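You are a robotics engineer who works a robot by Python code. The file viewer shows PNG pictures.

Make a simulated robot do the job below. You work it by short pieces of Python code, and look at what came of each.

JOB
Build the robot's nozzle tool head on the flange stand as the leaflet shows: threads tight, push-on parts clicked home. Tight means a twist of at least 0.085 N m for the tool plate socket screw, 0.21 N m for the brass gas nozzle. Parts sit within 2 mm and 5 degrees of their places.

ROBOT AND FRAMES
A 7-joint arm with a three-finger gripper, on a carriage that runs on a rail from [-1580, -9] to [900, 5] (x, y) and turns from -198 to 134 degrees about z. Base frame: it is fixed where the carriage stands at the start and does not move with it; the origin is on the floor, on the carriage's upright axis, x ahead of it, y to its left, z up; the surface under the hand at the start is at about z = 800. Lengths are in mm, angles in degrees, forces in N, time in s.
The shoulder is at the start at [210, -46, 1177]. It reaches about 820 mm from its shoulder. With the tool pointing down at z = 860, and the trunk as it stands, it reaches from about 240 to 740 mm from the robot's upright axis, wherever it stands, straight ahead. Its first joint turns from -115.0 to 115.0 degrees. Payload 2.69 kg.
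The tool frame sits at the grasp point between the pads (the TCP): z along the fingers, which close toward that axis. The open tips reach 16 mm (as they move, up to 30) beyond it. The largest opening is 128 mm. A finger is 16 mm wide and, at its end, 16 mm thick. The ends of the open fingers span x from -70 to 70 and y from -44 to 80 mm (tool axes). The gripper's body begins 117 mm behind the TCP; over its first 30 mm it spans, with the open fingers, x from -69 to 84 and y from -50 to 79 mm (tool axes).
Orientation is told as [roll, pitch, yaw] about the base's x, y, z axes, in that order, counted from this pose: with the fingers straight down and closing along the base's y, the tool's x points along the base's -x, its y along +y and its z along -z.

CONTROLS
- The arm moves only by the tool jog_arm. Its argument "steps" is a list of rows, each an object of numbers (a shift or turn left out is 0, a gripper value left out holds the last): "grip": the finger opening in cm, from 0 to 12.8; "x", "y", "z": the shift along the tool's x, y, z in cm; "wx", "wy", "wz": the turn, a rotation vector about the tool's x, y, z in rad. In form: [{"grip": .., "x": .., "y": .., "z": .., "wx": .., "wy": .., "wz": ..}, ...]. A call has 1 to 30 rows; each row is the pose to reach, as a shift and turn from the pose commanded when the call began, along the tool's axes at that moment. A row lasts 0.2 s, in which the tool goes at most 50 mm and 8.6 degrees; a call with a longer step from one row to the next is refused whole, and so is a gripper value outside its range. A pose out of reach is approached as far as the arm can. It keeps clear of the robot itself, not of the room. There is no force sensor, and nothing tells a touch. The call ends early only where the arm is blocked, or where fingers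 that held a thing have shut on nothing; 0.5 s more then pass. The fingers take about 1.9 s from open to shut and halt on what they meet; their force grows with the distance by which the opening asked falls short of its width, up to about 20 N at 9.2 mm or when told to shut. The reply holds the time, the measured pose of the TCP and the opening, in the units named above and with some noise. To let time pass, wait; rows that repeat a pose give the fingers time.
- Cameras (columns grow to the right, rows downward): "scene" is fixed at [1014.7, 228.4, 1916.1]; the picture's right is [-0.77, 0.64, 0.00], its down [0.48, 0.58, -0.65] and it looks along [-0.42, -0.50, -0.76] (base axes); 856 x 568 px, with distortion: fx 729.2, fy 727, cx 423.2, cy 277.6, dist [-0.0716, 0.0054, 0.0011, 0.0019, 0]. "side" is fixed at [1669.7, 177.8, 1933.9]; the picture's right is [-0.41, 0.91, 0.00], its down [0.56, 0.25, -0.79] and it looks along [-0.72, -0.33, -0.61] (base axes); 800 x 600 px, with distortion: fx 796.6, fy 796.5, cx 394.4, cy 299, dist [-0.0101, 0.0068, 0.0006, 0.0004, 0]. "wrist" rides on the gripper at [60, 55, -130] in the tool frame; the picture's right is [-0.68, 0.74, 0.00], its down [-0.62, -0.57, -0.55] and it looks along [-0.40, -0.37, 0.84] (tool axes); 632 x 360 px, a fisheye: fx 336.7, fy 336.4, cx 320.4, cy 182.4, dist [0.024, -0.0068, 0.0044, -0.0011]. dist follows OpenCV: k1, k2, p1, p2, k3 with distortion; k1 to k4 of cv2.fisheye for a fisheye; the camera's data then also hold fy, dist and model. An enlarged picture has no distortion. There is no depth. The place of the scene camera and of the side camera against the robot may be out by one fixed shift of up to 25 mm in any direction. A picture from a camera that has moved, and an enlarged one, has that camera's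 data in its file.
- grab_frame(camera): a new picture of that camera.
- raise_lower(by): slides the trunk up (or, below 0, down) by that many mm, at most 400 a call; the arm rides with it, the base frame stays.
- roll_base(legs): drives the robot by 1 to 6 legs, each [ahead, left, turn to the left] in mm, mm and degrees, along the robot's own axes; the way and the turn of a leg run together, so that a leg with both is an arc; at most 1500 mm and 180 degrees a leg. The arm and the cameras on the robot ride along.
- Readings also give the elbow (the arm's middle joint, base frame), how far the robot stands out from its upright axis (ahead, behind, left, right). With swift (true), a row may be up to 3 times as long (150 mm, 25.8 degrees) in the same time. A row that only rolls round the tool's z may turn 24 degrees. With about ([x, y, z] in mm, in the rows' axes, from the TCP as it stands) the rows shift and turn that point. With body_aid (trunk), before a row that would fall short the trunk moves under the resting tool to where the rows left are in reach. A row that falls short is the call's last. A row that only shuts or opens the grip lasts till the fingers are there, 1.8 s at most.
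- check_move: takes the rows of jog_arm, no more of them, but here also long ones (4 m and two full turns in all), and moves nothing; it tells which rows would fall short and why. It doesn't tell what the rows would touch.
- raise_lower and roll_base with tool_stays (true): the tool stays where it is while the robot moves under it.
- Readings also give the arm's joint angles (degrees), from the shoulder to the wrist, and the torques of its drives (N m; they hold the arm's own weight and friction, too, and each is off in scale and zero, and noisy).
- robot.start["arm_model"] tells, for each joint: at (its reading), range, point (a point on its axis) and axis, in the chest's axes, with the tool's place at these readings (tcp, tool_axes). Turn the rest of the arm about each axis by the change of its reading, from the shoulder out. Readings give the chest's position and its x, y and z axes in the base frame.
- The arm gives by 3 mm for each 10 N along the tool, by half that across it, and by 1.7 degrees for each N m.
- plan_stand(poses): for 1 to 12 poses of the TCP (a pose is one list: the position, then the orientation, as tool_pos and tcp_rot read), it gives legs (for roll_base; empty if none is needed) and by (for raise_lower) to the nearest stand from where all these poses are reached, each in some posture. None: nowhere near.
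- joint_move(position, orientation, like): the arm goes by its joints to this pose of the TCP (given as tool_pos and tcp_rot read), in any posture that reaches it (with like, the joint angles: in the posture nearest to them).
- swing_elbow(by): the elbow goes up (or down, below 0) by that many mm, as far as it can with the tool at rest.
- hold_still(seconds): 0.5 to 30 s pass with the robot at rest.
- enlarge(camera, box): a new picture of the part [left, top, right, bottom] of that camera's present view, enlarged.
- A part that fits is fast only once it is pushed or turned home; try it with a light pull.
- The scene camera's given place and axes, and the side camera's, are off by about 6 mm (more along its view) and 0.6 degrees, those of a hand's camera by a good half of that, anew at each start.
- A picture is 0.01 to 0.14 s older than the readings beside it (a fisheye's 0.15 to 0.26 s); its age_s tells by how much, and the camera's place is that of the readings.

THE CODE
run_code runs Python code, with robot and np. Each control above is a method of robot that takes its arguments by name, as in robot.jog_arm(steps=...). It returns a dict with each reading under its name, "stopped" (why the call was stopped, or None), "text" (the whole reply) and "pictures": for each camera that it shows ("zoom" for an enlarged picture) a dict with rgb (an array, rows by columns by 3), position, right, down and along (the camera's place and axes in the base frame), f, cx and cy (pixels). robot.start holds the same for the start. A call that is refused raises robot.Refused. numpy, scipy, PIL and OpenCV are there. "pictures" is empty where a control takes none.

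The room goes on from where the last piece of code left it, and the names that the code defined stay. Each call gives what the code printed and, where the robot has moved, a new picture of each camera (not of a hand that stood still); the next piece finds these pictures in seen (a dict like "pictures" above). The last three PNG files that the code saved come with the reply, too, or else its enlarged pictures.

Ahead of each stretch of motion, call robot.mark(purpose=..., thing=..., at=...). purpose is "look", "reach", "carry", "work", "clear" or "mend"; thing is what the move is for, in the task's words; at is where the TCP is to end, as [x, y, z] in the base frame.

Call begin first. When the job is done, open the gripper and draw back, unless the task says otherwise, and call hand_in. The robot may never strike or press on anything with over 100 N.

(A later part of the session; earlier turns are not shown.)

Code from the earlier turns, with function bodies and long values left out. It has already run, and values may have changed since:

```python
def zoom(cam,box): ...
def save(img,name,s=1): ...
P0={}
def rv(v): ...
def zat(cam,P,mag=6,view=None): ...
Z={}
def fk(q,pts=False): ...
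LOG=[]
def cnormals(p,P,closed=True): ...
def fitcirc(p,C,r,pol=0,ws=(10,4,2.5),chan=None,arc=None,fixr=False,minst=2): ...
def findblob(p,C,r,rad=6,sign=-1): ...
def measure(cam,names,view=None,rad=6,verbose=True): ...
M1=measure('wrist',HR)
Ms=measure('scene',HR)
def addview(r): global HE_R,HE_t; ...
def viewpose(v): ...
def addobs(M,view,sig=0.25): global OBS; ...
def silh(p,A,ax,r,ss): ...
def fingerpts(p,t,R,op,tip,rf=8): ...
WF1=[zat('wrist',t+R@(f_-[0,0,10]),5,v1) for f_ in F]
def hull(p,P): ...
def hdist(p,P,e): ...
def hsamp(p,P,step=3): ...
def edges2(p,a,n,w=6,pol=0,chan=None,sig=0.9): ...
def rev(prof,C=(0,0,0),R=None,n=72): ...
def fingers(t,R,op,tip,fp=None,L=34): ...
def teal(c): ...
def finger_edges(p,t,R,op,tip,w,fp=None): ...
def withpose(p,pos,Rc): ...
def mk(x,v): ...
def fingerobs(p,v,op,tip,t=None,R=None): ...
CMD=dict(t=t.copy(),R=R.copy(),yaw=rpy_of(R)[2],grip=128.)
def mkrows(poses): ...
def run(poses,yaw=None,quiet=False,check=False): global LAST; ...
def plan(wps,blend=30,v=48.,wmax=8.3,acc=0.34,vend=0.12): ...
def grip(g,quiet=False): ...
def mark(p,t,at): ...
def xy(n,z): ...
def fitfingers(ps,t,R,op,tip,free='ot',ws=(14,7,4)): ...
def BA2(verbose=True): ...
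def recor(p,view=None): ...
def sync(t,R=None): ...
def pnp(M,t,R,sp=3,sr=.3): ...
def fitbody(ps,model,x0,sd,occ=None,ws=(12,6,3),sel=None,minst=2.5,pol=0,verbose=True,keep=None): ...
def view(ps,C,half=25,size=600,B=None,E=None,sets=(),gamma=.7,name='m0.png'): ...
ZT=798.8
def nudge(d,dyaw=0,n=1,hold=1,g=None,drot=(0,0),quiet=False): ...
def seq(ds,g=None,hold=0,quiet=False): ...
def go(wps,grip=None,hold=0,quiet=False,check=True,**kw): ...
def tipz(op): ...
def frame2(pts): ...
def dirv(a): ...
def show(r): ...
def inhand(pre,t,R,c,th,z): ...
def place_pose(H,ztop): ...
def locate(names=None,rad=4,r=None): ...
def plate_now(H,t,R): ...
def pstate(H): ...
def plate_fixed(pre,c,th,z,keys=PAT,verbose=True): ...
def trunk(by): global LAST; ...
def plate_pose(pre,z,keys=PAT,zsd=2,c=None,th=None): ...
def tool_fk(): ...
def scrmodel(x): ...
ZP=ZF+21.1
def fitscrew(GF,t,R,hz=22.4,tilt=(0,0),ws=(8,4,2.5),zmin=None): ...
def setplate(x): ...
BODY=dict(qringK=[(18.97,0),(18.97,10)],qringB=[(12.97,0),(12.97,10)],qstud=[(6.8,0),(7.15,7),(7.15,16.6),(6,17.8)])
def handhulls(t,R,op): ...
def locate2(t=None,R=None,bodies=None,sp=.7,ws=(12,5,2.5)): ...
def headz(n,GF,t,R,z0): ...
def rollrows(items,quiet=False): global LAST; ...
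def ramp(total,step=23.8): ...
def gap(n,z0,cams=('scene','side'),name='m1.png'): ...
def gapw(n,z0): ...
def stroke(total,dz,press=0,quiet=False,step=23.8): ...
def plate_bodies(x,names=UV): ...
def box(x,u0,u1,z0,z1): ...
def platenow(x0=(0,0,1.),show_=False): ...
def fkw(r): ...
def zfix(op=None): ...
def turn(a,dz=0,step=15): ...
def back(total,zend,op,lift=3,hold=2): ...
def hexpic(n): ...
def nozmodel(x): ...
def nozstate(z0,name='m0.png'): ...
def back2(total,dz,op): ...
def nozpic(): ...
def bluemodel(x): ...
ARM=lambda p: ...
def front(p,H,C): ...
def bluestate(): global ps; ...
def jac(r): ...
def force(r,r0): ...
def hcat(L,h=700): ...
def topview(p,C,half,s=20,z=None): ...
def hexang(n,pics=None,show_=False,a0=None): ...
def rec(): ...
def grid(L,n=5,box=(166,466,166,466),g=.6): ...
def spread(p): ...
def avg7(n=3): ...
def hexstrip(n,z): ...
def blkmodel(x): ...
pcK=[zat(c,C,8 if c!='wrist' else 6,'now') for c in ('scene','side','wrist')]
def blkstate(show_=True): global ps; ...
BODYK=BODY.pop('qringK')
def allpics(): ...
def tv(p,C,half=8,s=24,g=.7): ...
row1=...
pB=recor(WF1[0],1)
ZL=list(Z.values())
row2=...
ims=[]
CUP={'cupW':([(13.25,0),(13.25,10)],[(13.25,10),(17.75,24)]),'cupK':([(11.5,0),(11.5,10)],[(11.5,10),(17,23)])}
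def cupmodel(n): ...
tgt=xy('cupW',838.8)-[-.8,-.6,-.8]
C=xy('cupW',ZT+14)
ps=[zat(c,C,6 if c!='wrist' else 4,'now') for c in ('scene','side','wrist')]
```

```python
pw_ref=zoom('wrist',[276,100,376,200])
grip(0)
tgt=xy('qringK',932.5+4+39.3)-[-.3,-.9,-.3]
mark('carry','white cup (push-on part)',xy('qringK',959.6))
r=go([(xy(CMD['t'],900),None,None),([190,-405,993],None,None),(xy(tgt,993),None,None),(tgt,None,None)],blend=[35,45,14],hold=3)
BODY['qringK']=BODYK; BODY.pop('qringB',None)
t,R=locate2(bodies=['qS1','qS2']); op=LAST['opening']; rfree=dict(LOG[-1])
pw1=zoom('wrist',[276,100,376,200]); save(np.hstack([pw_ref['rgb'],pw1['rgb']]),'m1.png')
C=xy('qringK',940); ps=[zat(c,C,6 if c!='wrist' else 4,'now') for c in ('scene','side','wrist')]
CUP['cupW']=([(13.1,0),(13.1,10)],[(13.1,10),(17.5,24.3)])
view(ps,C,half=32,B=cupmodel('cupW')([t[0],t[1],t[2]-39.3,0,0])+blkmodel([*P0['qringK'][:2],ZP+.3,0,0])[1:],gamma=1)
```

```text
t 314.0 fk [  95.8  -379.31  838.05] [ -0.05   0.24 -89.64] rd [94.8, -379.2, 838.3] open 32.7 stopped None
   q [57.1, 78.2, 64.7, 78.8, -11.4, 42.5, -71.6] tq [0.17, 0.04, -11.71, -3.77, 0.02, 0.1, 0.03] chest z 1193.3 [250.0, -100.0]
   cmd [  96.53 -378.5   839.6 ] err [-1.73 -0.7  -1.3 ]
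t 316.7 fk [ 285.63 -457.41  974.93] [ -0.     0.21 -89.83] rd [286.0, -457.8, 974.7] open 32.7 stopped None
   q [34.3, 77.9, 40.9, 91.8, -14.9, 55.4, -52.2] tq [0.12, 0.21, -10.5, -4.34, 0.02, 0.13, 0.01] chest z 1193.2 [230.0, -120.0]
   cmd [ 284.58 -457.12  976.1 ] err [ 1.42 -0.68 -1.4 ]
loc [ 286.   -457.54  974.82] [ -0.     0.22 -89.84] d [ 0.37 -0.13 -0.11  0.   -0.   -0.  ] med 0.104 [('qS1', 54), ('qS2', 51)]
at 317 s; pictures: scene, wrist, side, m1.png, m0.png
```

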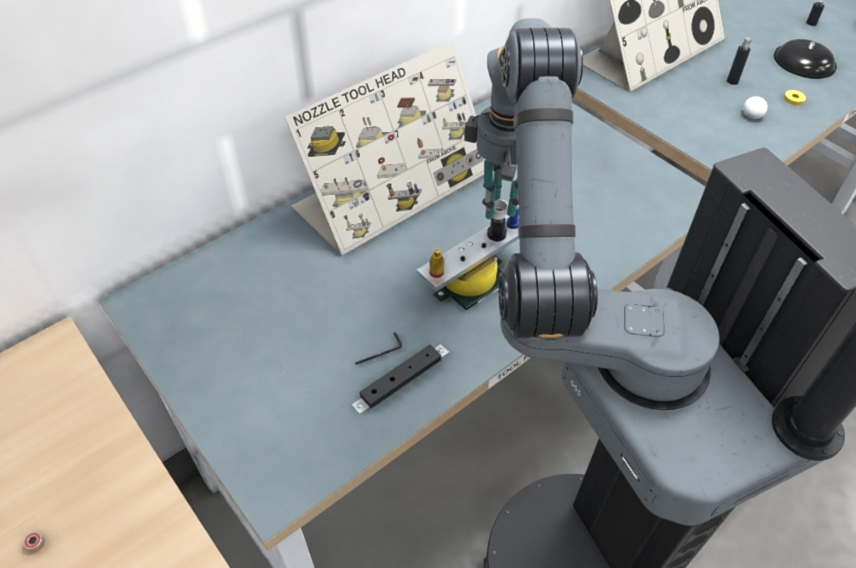

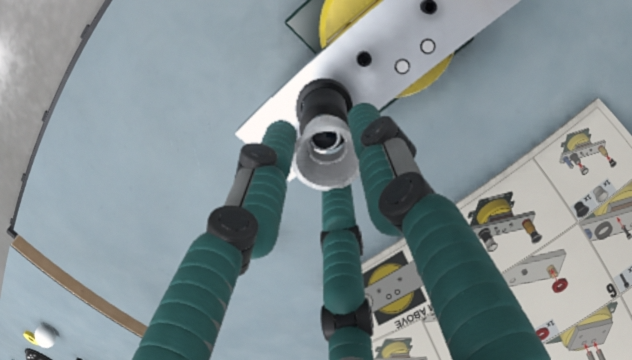

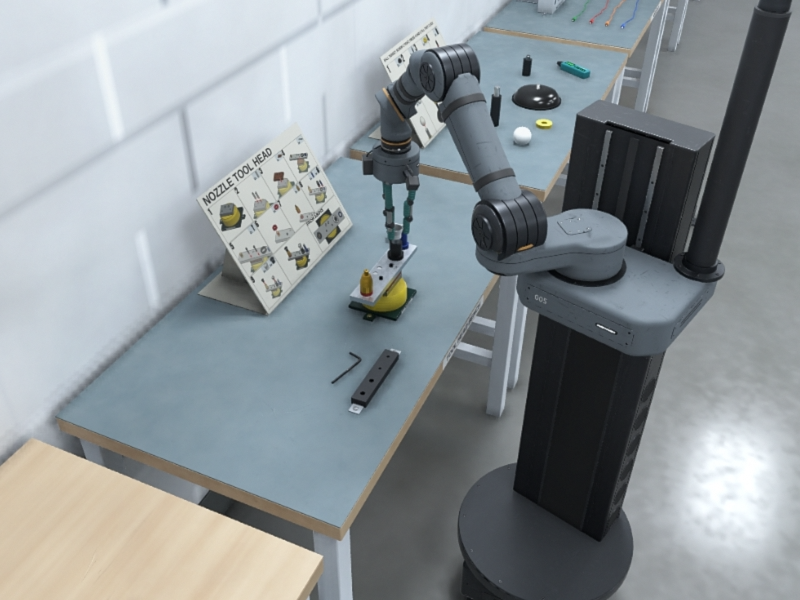

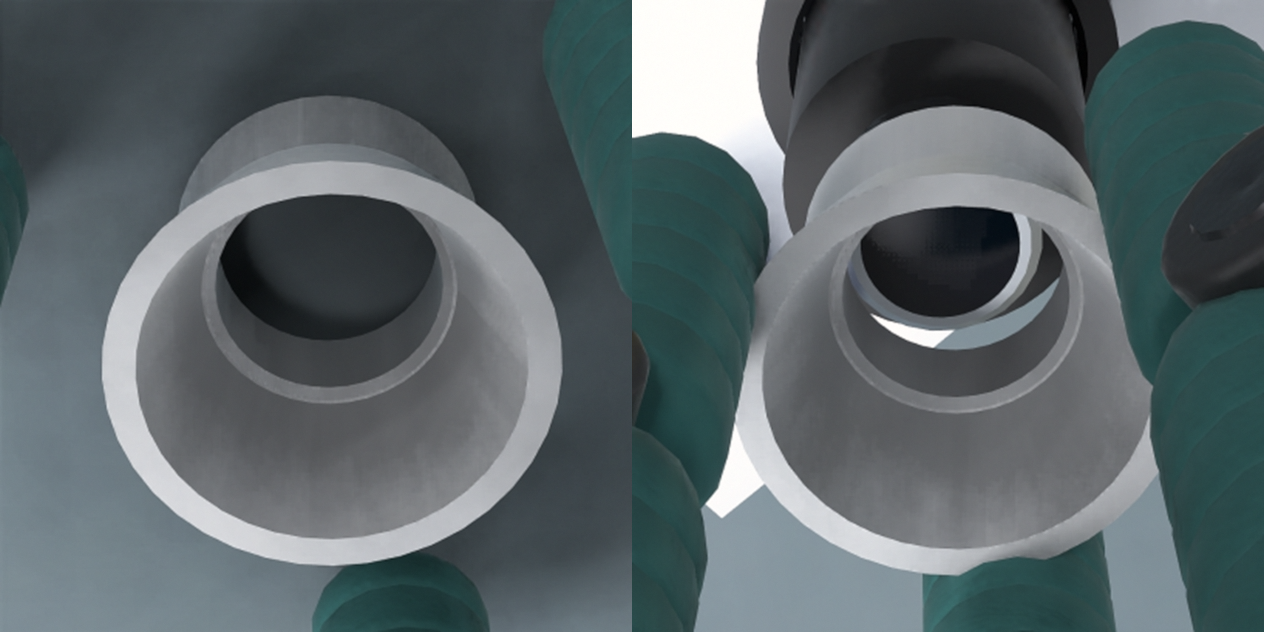

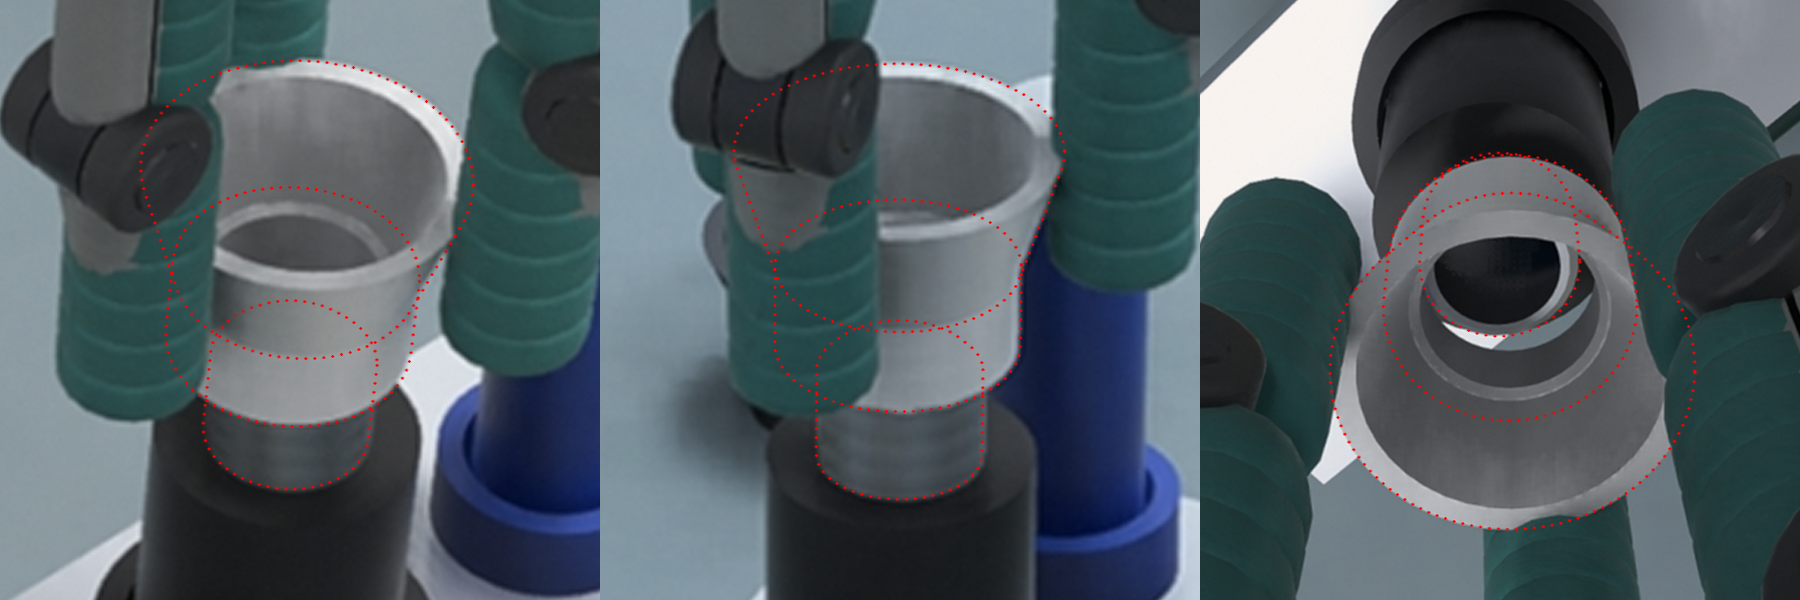

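```python
mark('work','white cup (push-on part)',xy('qringK',959.8))
r=seq([(-.9,-.3,-.7),(-1,-.3,-2.5),(-1,-.3,-5),(-.9,-.3,-8),(-.8,-.3,-11),(-.8,-.3,-13.5),(-.8,-.3,-15.3),(-.8,-.3,-16.2)],hold=3); force(r,rfree)
def cupWstate():
    global ps
    t,R=locate2(bodies=['qS1','qS2','qringK'])
    C=xy('qringK',930); ps=[zat(c,C,6 if c!='wrist' else 4,'now') for c in ('scene','side','wrist')]
    view(ps,C,half=30,B=cupmodel('cupW')([*P0['qringK'][:2],ZP+40.3,0,0]),gamma=1); print('over shoulder',t[2]-39.3-ZP-40.3); return t,R
t,R=cupWstate()
```

```text
t 319.0 fk [ 282.43 -457.41  959.64] [  0.09   0.23 -89.78] rd [283.3, -458.0, 959.5] open 32.7 stopped None
   q [34.3, 78.3, 43.1, 91.7, -14.1, 53.0, -52.0] tq [1.12, 0.52, -9.73, -4.25, -0.35, -0.23, 0.0] chest z 1193.2 [230.0, -120.0]
   cmd [ 283.78 -457.42  959.9 ] err [-0.48 -0.58 -0.4 ]
force by tool [-2.35 -0.95 -2.18] moment [ 0.45 -0.16  0.05]
loc [ 283.13 -457.85  959.93] [  0.09   0.23 -89.58] d [ 0.7  -0.45  0.29 -0.   -0.    0.2 ] med 0.036 [('qS1', 59), ('qS2', 47), ('qringK', 116)]
over shoulder 0.07634806815424611
at 319 s; pictures: scene, wrist, side, m0.png
```

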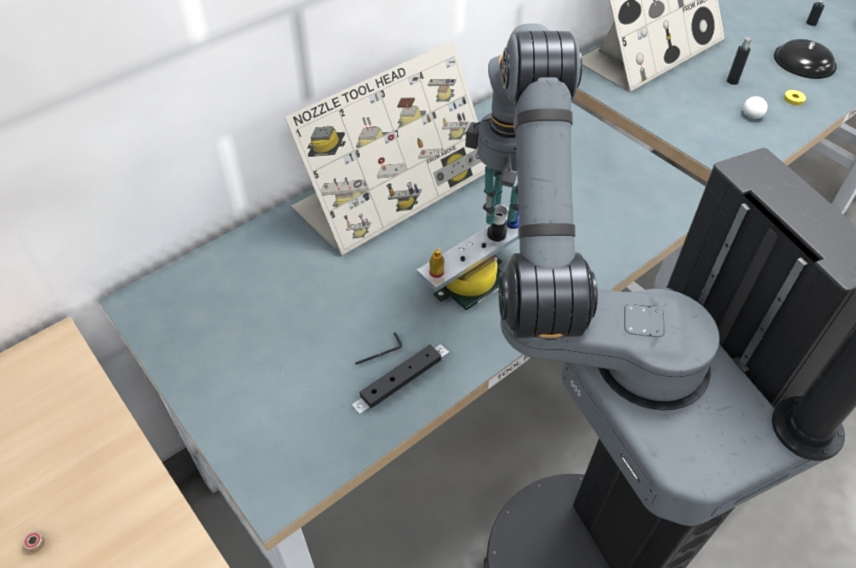

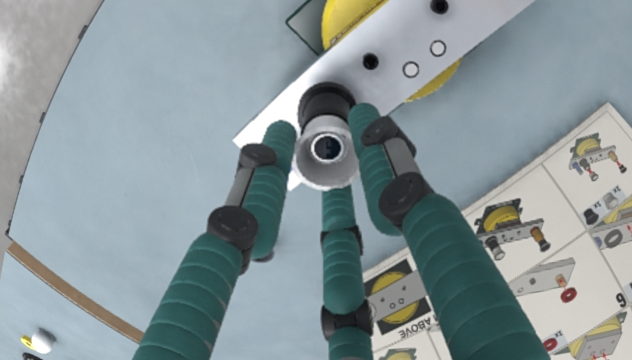

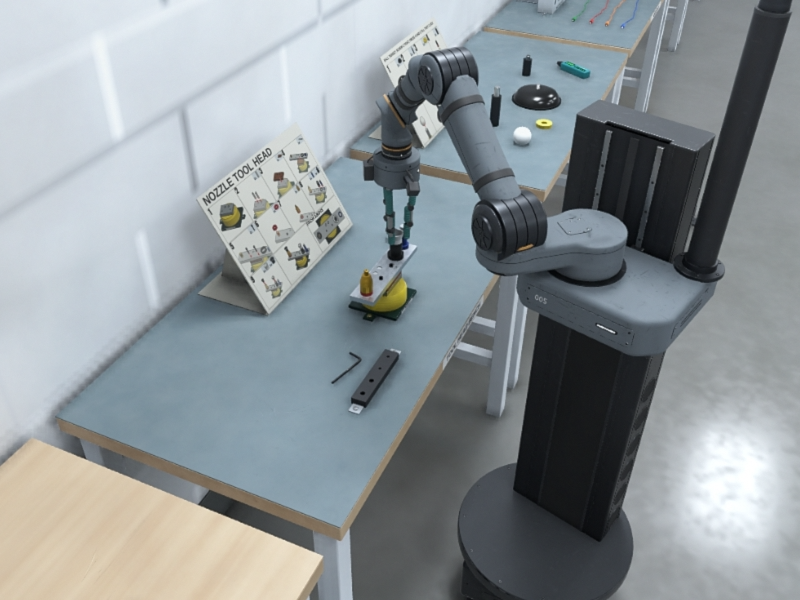

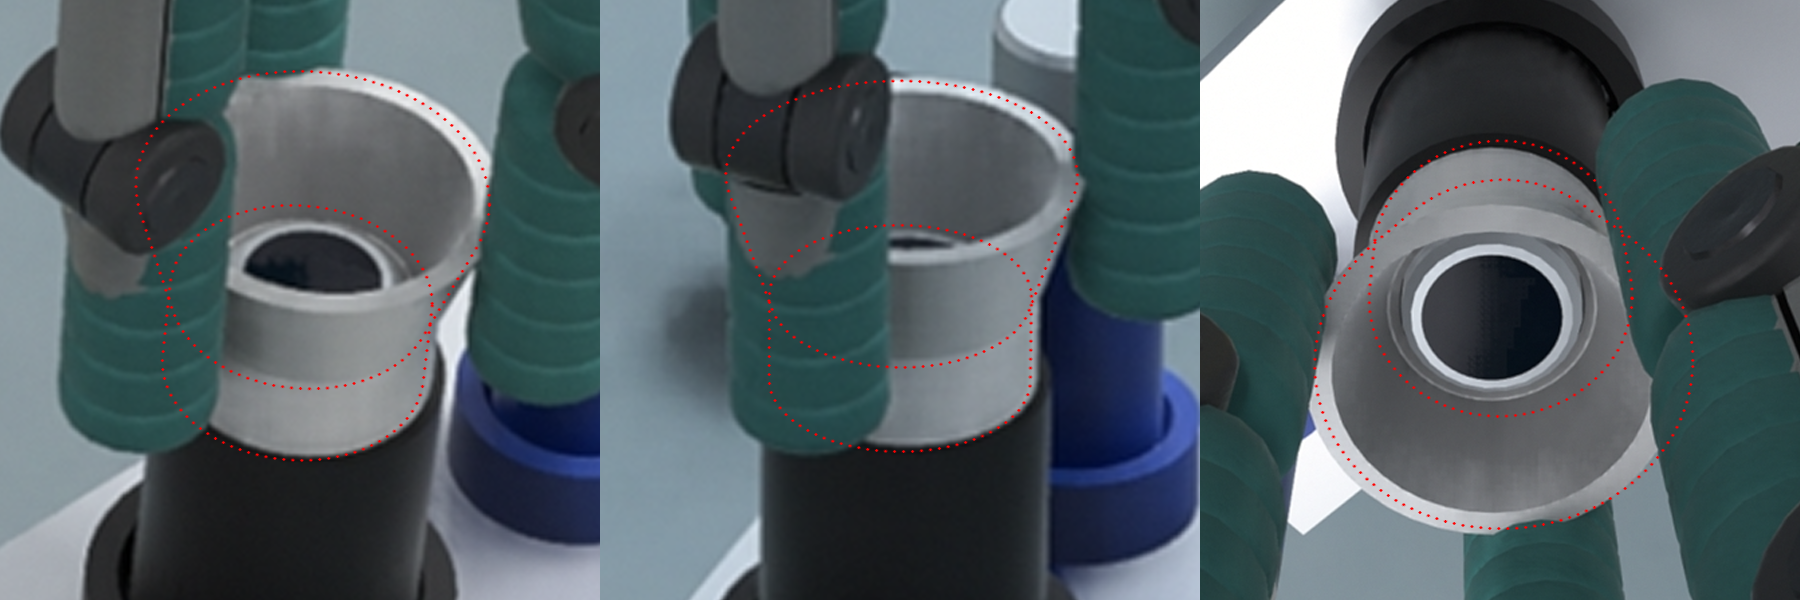

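```python
zseat=t[2]
r=seq([(.5,0,1.2),(.6,0,2.2)],hold=3); force(r,rfree); t,R=cupWstate(); print('rise',t[2]-zseat)
```

```text
t 320.1 fk [ 282.99 -457.53  961.19] [ -0.01   0.18 -89.76] rd [282.7, -456.9, 960.7] open 32.7 stopped None
   q [34.2, 78.3, 42.8, 91.8, -14.2, 53.1, -51.9] tq [0.16, 0.48, -10.01, -4.35, -0.15, -0.11, 0.08] chest z 1193.2 [230.0, -120.0]
   cmd [ 284.38 -457.42  962.1 ] err [-1.68  0.52 -1.4 ]
force by tool [ 0.03  0.35 -1.93] moment [-0.17  0.45 -0.09]
loc [ 283.28 -457.73  961.23] [ -0.01   0.17 -89.58] d [ 0.29 -0.2   0.04 -0.   -0.    0.18] med 0.034 [('qS1', 57), ('qS2', 46), ('qringK', 115)]
over shoulder 1.3767549990773915
rise 1.3004069309231454
at 320 s; pictures: scene, wrist, side, m0.png
```

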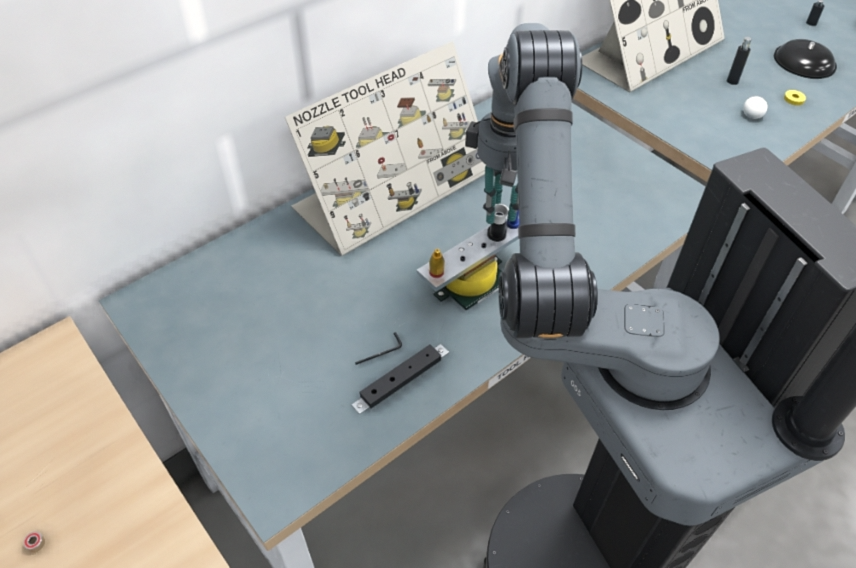

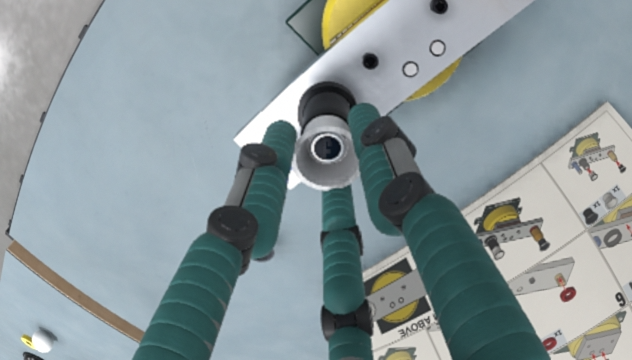

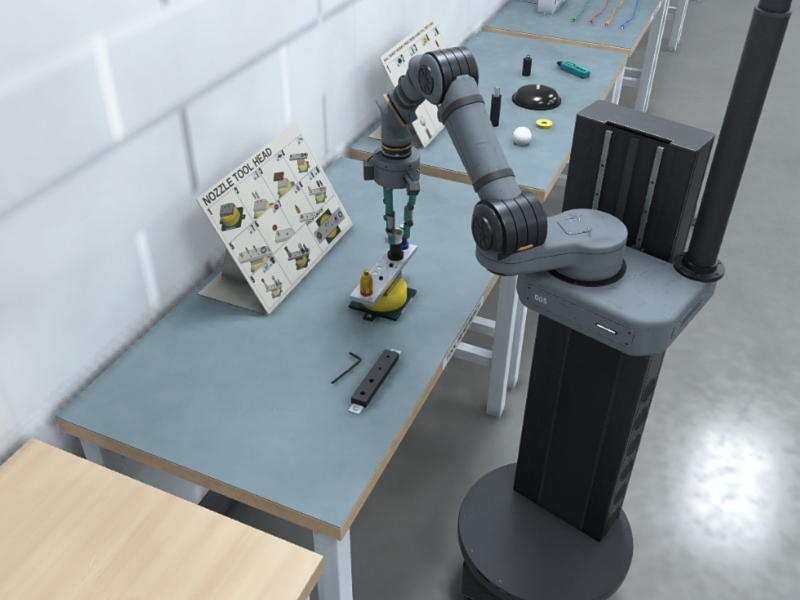

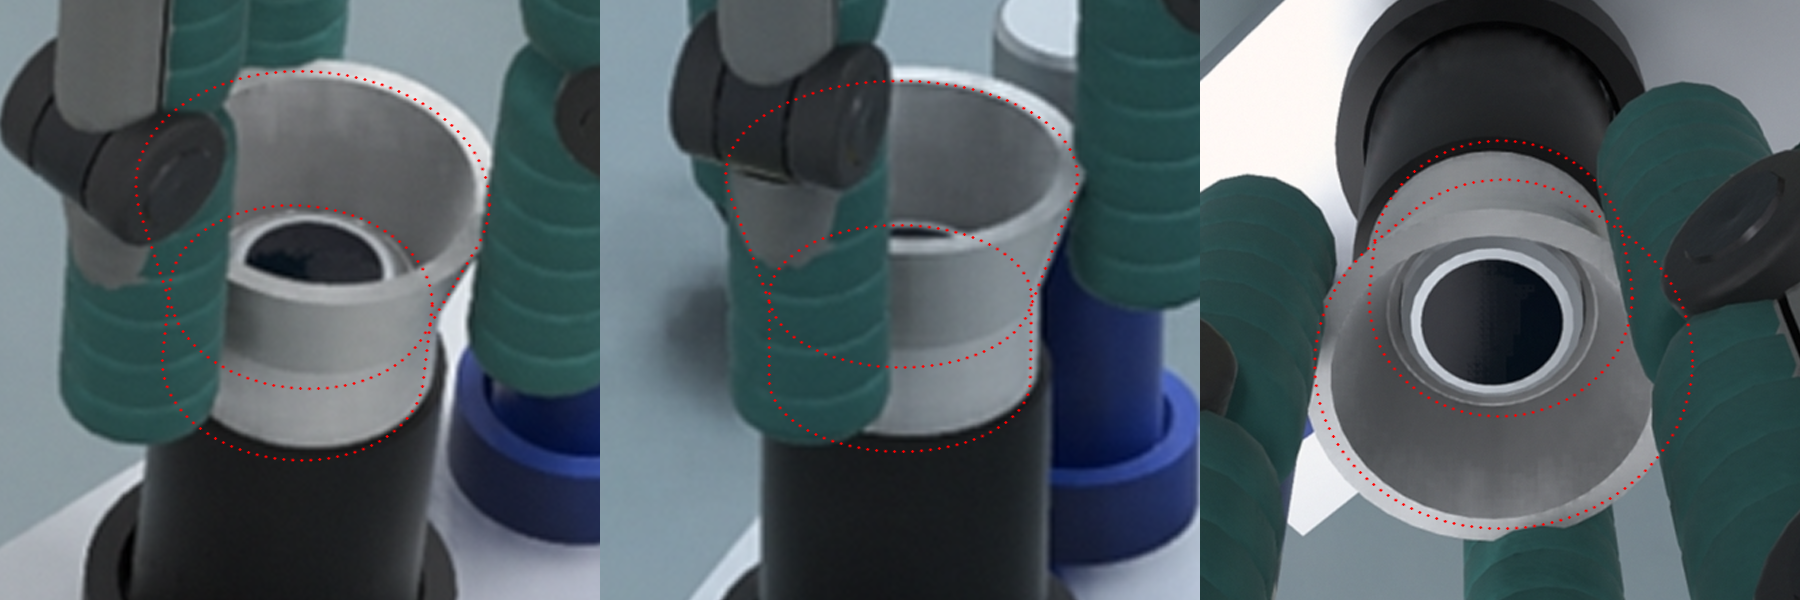

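```python
mark('mend','black cylinder with white cup (push-on parts)',xy('qringK',959.8))
r=seq([(.4,0,-1.2),(.5,0,-2.4),(.5,0,-2.8)],hold=3); force(r,rfree); t,R=cupWstate(); print('rise',t[2]-zseat); zs2=t[2]
r=seq([(0,0,1.6),(0,0,2.9)],hold=3); force(r,rfree); t,R=cupWstate(); print('rise',t[2]-zs2)
```

```text
t 321.4 fk [ 284.54 -458.52  958.71] [ -0.03   0.28 -89.74] rd [283.9, -458.5, 959.0] open 32.7 stopped None
   q [34.1, 78.1, 43.1, 91.7, -14.3, 53.0, -51.5] tq [0.26, 0.38, -8.64, -4.1, -0.06, -0.45, 0.04] chest z 1191.7 [230.0, -120.0]
   cmd [ 284.88 -457.42  959.3 ] err [-0.98 -1.08 -0.3 ]
force by tool [-0.58 -0.59 -6.14] moment [-0.33  0.4  -0.05]
loc [ 284.22 -457.97  960.17] [ -0.03   0.29 -89.61] d [-0.32  0.55  1.46  0.    0.01  0.13] med 0.035 [('qS1', 59), ('qS2', 48), ('qringK', 116)]
over shoulder 0.3215266637650558
rise 0.24517859561080968
t 322.5 fk [ 283.84 -458.57  962.25] [ -0.05   0.17 -89.79] rd [283.4, -458.9, 961.4] open 32.7 stopped None
   q [34.2, 78.1, 42.7, 91.7, -14.3, 53.3, -51.7] tq [-0.33, 0.14, -10.57, -4.59, 0.11, -0.07, 0.03] chest z 1193.5 [230.0, -120.0]
   cmd [ 284.88 -457.42  962.2 ] err [-1.48 -1.48 -0.8 ]
force by tool [ 0.94  0.24 -0.72] moment [-0.43  0.41 -0.05]
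loc [ 283.91 -458.2   961.93] [ -0.05   0.18 -89.59] d [ 0.08  0.37 -0.32  0.    0.    0.2 ] med 0.041 [('qS1', 58), ('qS2', 47), ('qringK', 116)]
over shoulder 2.079179857850434
rise 1.7576531940853783
at 323 s; pictures: scene, wrist, side, m0.png
```

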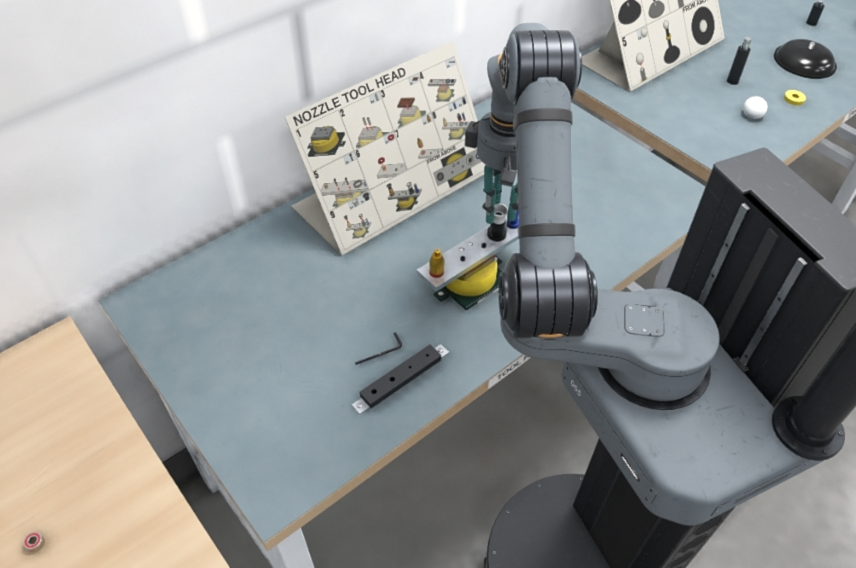

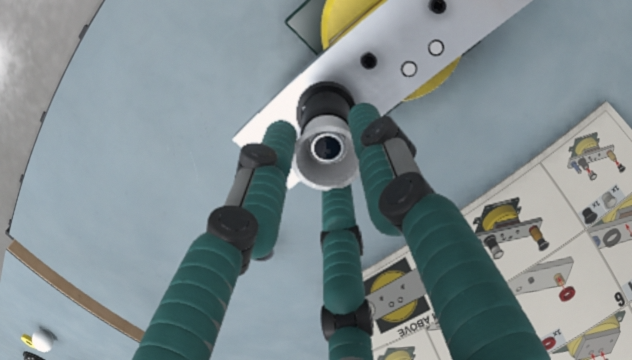

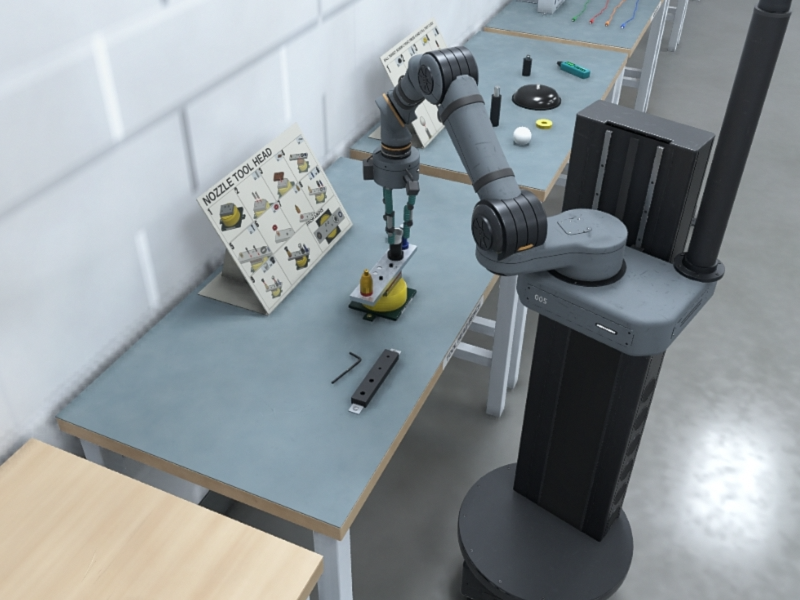

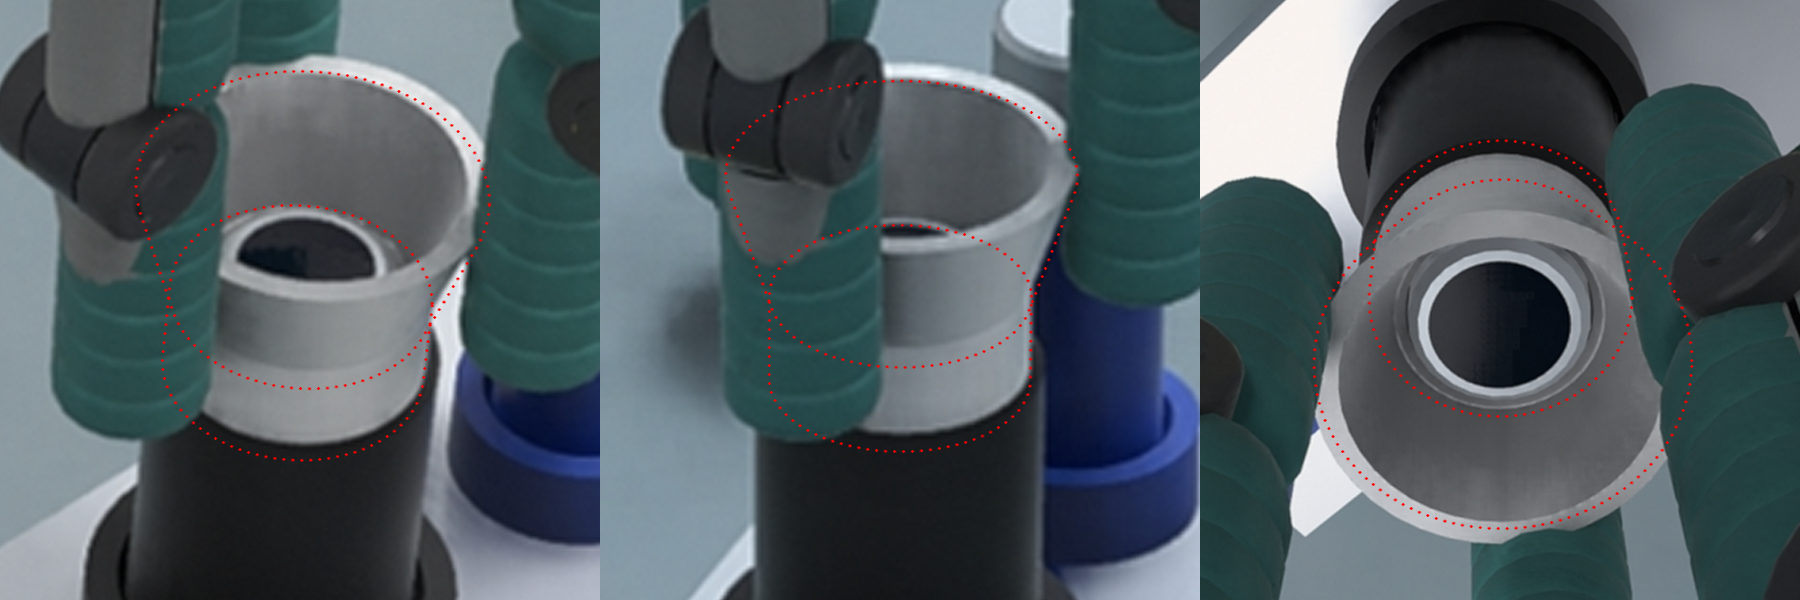

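```python
r=seq([(.2,0,-1.5),(.2,0,-3),(.2,0,-3.6)],hold=2); force(r,rfree); t,R=cupWstate(); print('rise',t[2]-zseat); zs2=t[2]
r=seq([(0,0,2),(0,0,3.3)],hold=3); force(r,rfree); t,R=cupWstate(); print('rise',t[2]-zs2)
```

```text
t 323.6 fk [ 284.04 -458.3   959.77] [ -0.06   0.4  -89.8 ] rd [284.7, -457.4, 959.4] open 32.7 stopped None
   q [34.2, 78.0, 43.1, 91.6, -14.5, 53.2, -51.4] tq [-0.18, -0.54, -9.77, -4.43, 0.47, -0.32, 0.05] chest z 1192.9 [230.0, -120.0]
   cmd [ 285.08 -457.42  958.6 ] err [-0.38  0.02  0.8 ]
force by tool [ 0.25 -2.17 -3.17] moment [-0.22 -0.04 -0.01]
loc [ 284.37 -458.1   960.42] [ -0.06   0.4  -89.6 ] d [0.34 0.21 0.65 0.   0.   0.2 ] med 0.038 [('qS1', 59), ('qS2', 46), ('qringK', 116)]
over shoulder 0.5661769561304055
rise 0.4898288879761594
t 324.7 fk [ 284.13 -458.79  962.53] [ -0.11   0.22 -89.62] rd [283.3, -459.3, 962.7] open 32.7 stopped None
   q [34.2, 78.0, 42.7, 91.7, -14.4, 53.3, -51.7] tq [-0.32, 0.36, -10.45, -4.25, 0.13, -0.05, 0.04] chest z 1193.1 [230.0, -120.0]
   cmd [ 285.08 -457.42  961.9 ] err [-1.78 -1.88  0.8 ]
force by tool [ 1.49  1.86 -1.16] moment [-0.88  0.54 -0.05]
loc [ 284.4  -458.38  962.04] [ -0.11   0.22 -89.59] d [ 0.28  0.41 -0.49  0.    0.    0.03] med 0.042 [('qS1', 58), ('qS2', 47), ('qringK', 119)]
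over shoulder 2.191092647053395
rise 1.6249156909229896
at 325 s; pictures: scene, wrist, side, m0.png
```

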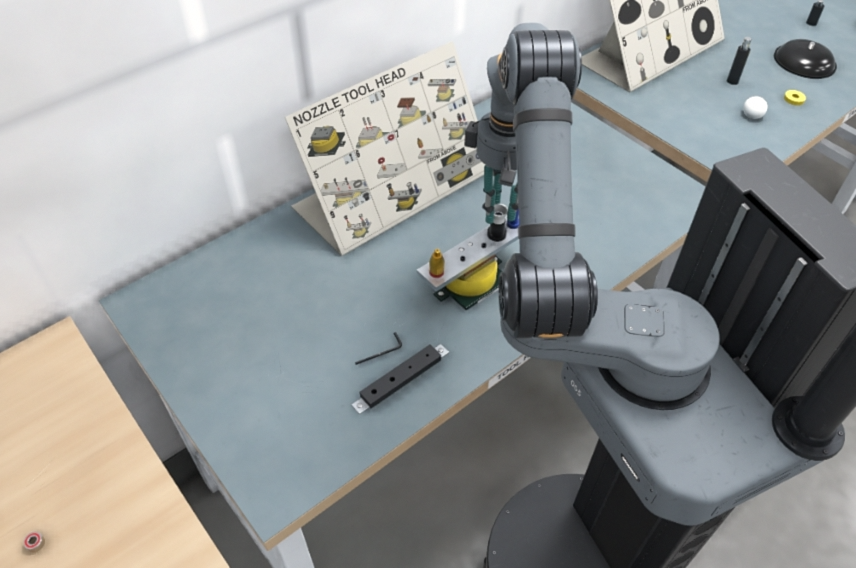

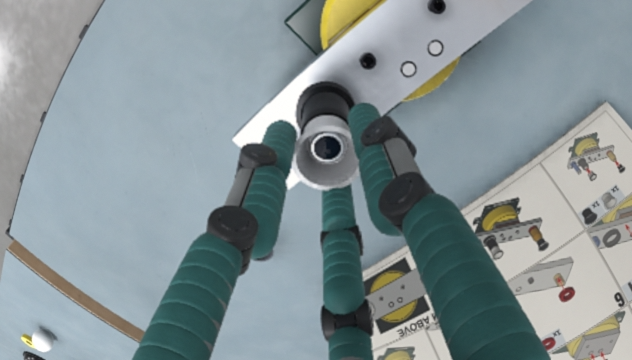

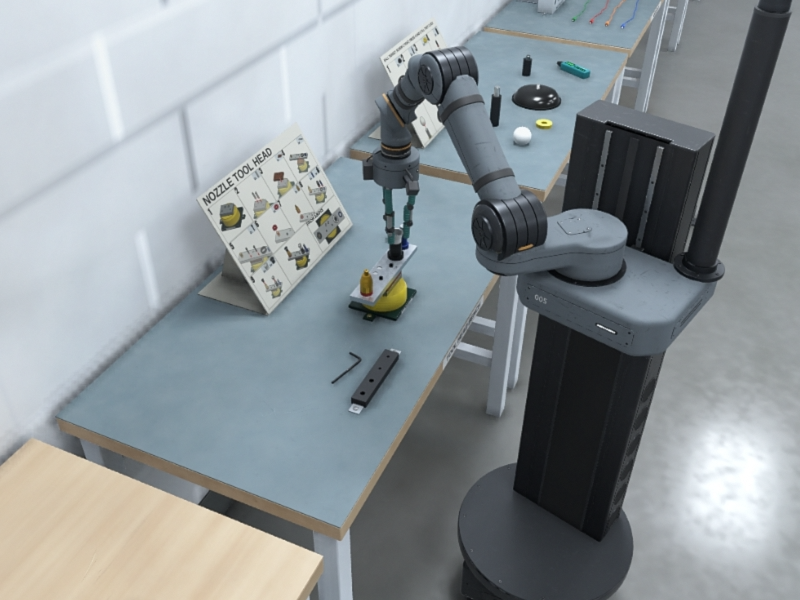

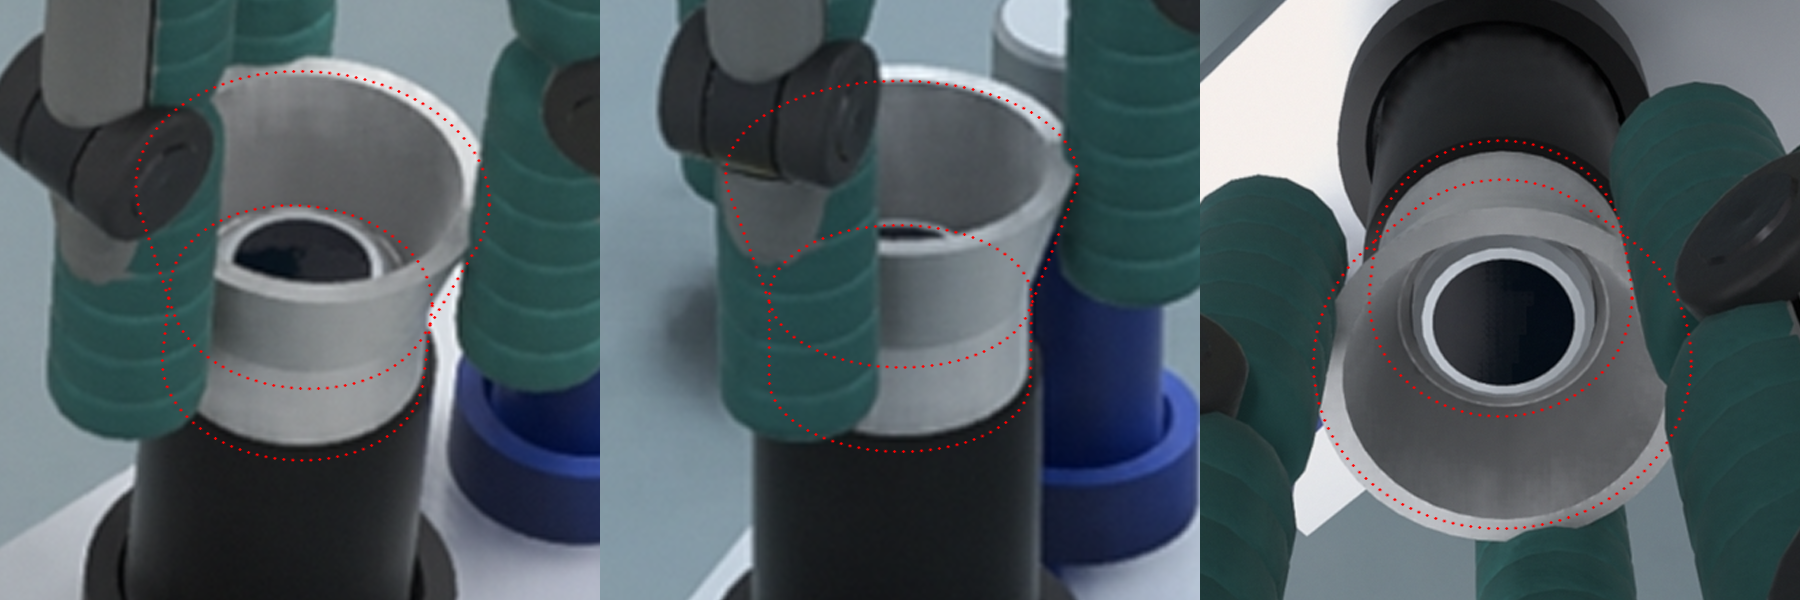

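```python
r=seq([(-.1,0,-2),(-.1,0,-5),(-.1,0,-7.3),(-.1,0,-8.2)],hold=2); force(r,rfree); t,R=cupWstate(); print('rise',t[2]-zseat); zs2=t[2]
pw2=zoom('wrist',[276,100,376,200])
up=zs2+0.3+1.3-CMD['t'][2]
r=seq([(0,0,up*.4),(0,0,up*.8),(0,0,up)],hold=3); force(r,rfree); t,R=cupWstate(); print('rise',t[2]-zs2)
pw3=zoom('wrist',[276,100,376,200]); save(np.hstack([pw1['rgb'],pw2['rgb'],pw3['rgb']]),'m1.png')
```

```text
t 326.0 fk [ 282.9  -459.27  959.31] [ -0.31  -0.04 -89.91] rd [283.8, -457.6, 958.9] open 32.7 stopped None
   q [34.0, 78.3, 43.1, 91.8, -14.2, 52.4, -51.2] tq [-0.56, -0.22, -6.37, -2.68, 0.37, -0.33, 0.05] chest z 1192.8 [230.0, -130.0]
   cmd [ 284.98 -457.42  953.7 ] err [-1.18 -0.18  5.2 ]
force by tool [  1.59   0.06 -11.83] moment [-0.85  0.53 -0.04]
loc [ 284.52 -457.87  959.73] [ -0.31  -0.04 -89.72] d [ 1.62  1.39  0.43  0.   -0.    0.19] med 0.045 [('qS1', 58), ('qS2', 49), ('qringK', 115)]
over shoulder -0.1183766055252562
rise -0.1947246736795023
t 327.3 fk [ 285.07 -458.49  959.94] [ -0.23   0.37 -89.74] rd [284.1, -459.4, 960.6] open 32.7 stopped None
   q [34.0, 78.0, 42.9, 91.8, -14.6, 53.0, -51.1] tq [-0.99, -0.71, -10.1, -4.27, 0.62, 0.18, 0.09] chest z 1191.9 [230.0, -120.0]
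   cmd [ 284.98 -457.42  961.33] err [-0.88 -1.98 -0.73]
force by tool [ 2.16 -1.37 -1.46] moment [-0.24  0.12 -0.09]
loc [ 285.   -458.61  960.76] [ -0.23   0.37 -89.58] d [-0.07 -0.12  0.82 -0.    0.    0.15] med 0.037 [('qS1', 58), ('qS2', 49), ('qringK', 118)]
over shoulder 0.9125265742175799
rise 1.030903179742836
at 327 s; pictures: scene, wrist, side, m0.png, m1.png
```

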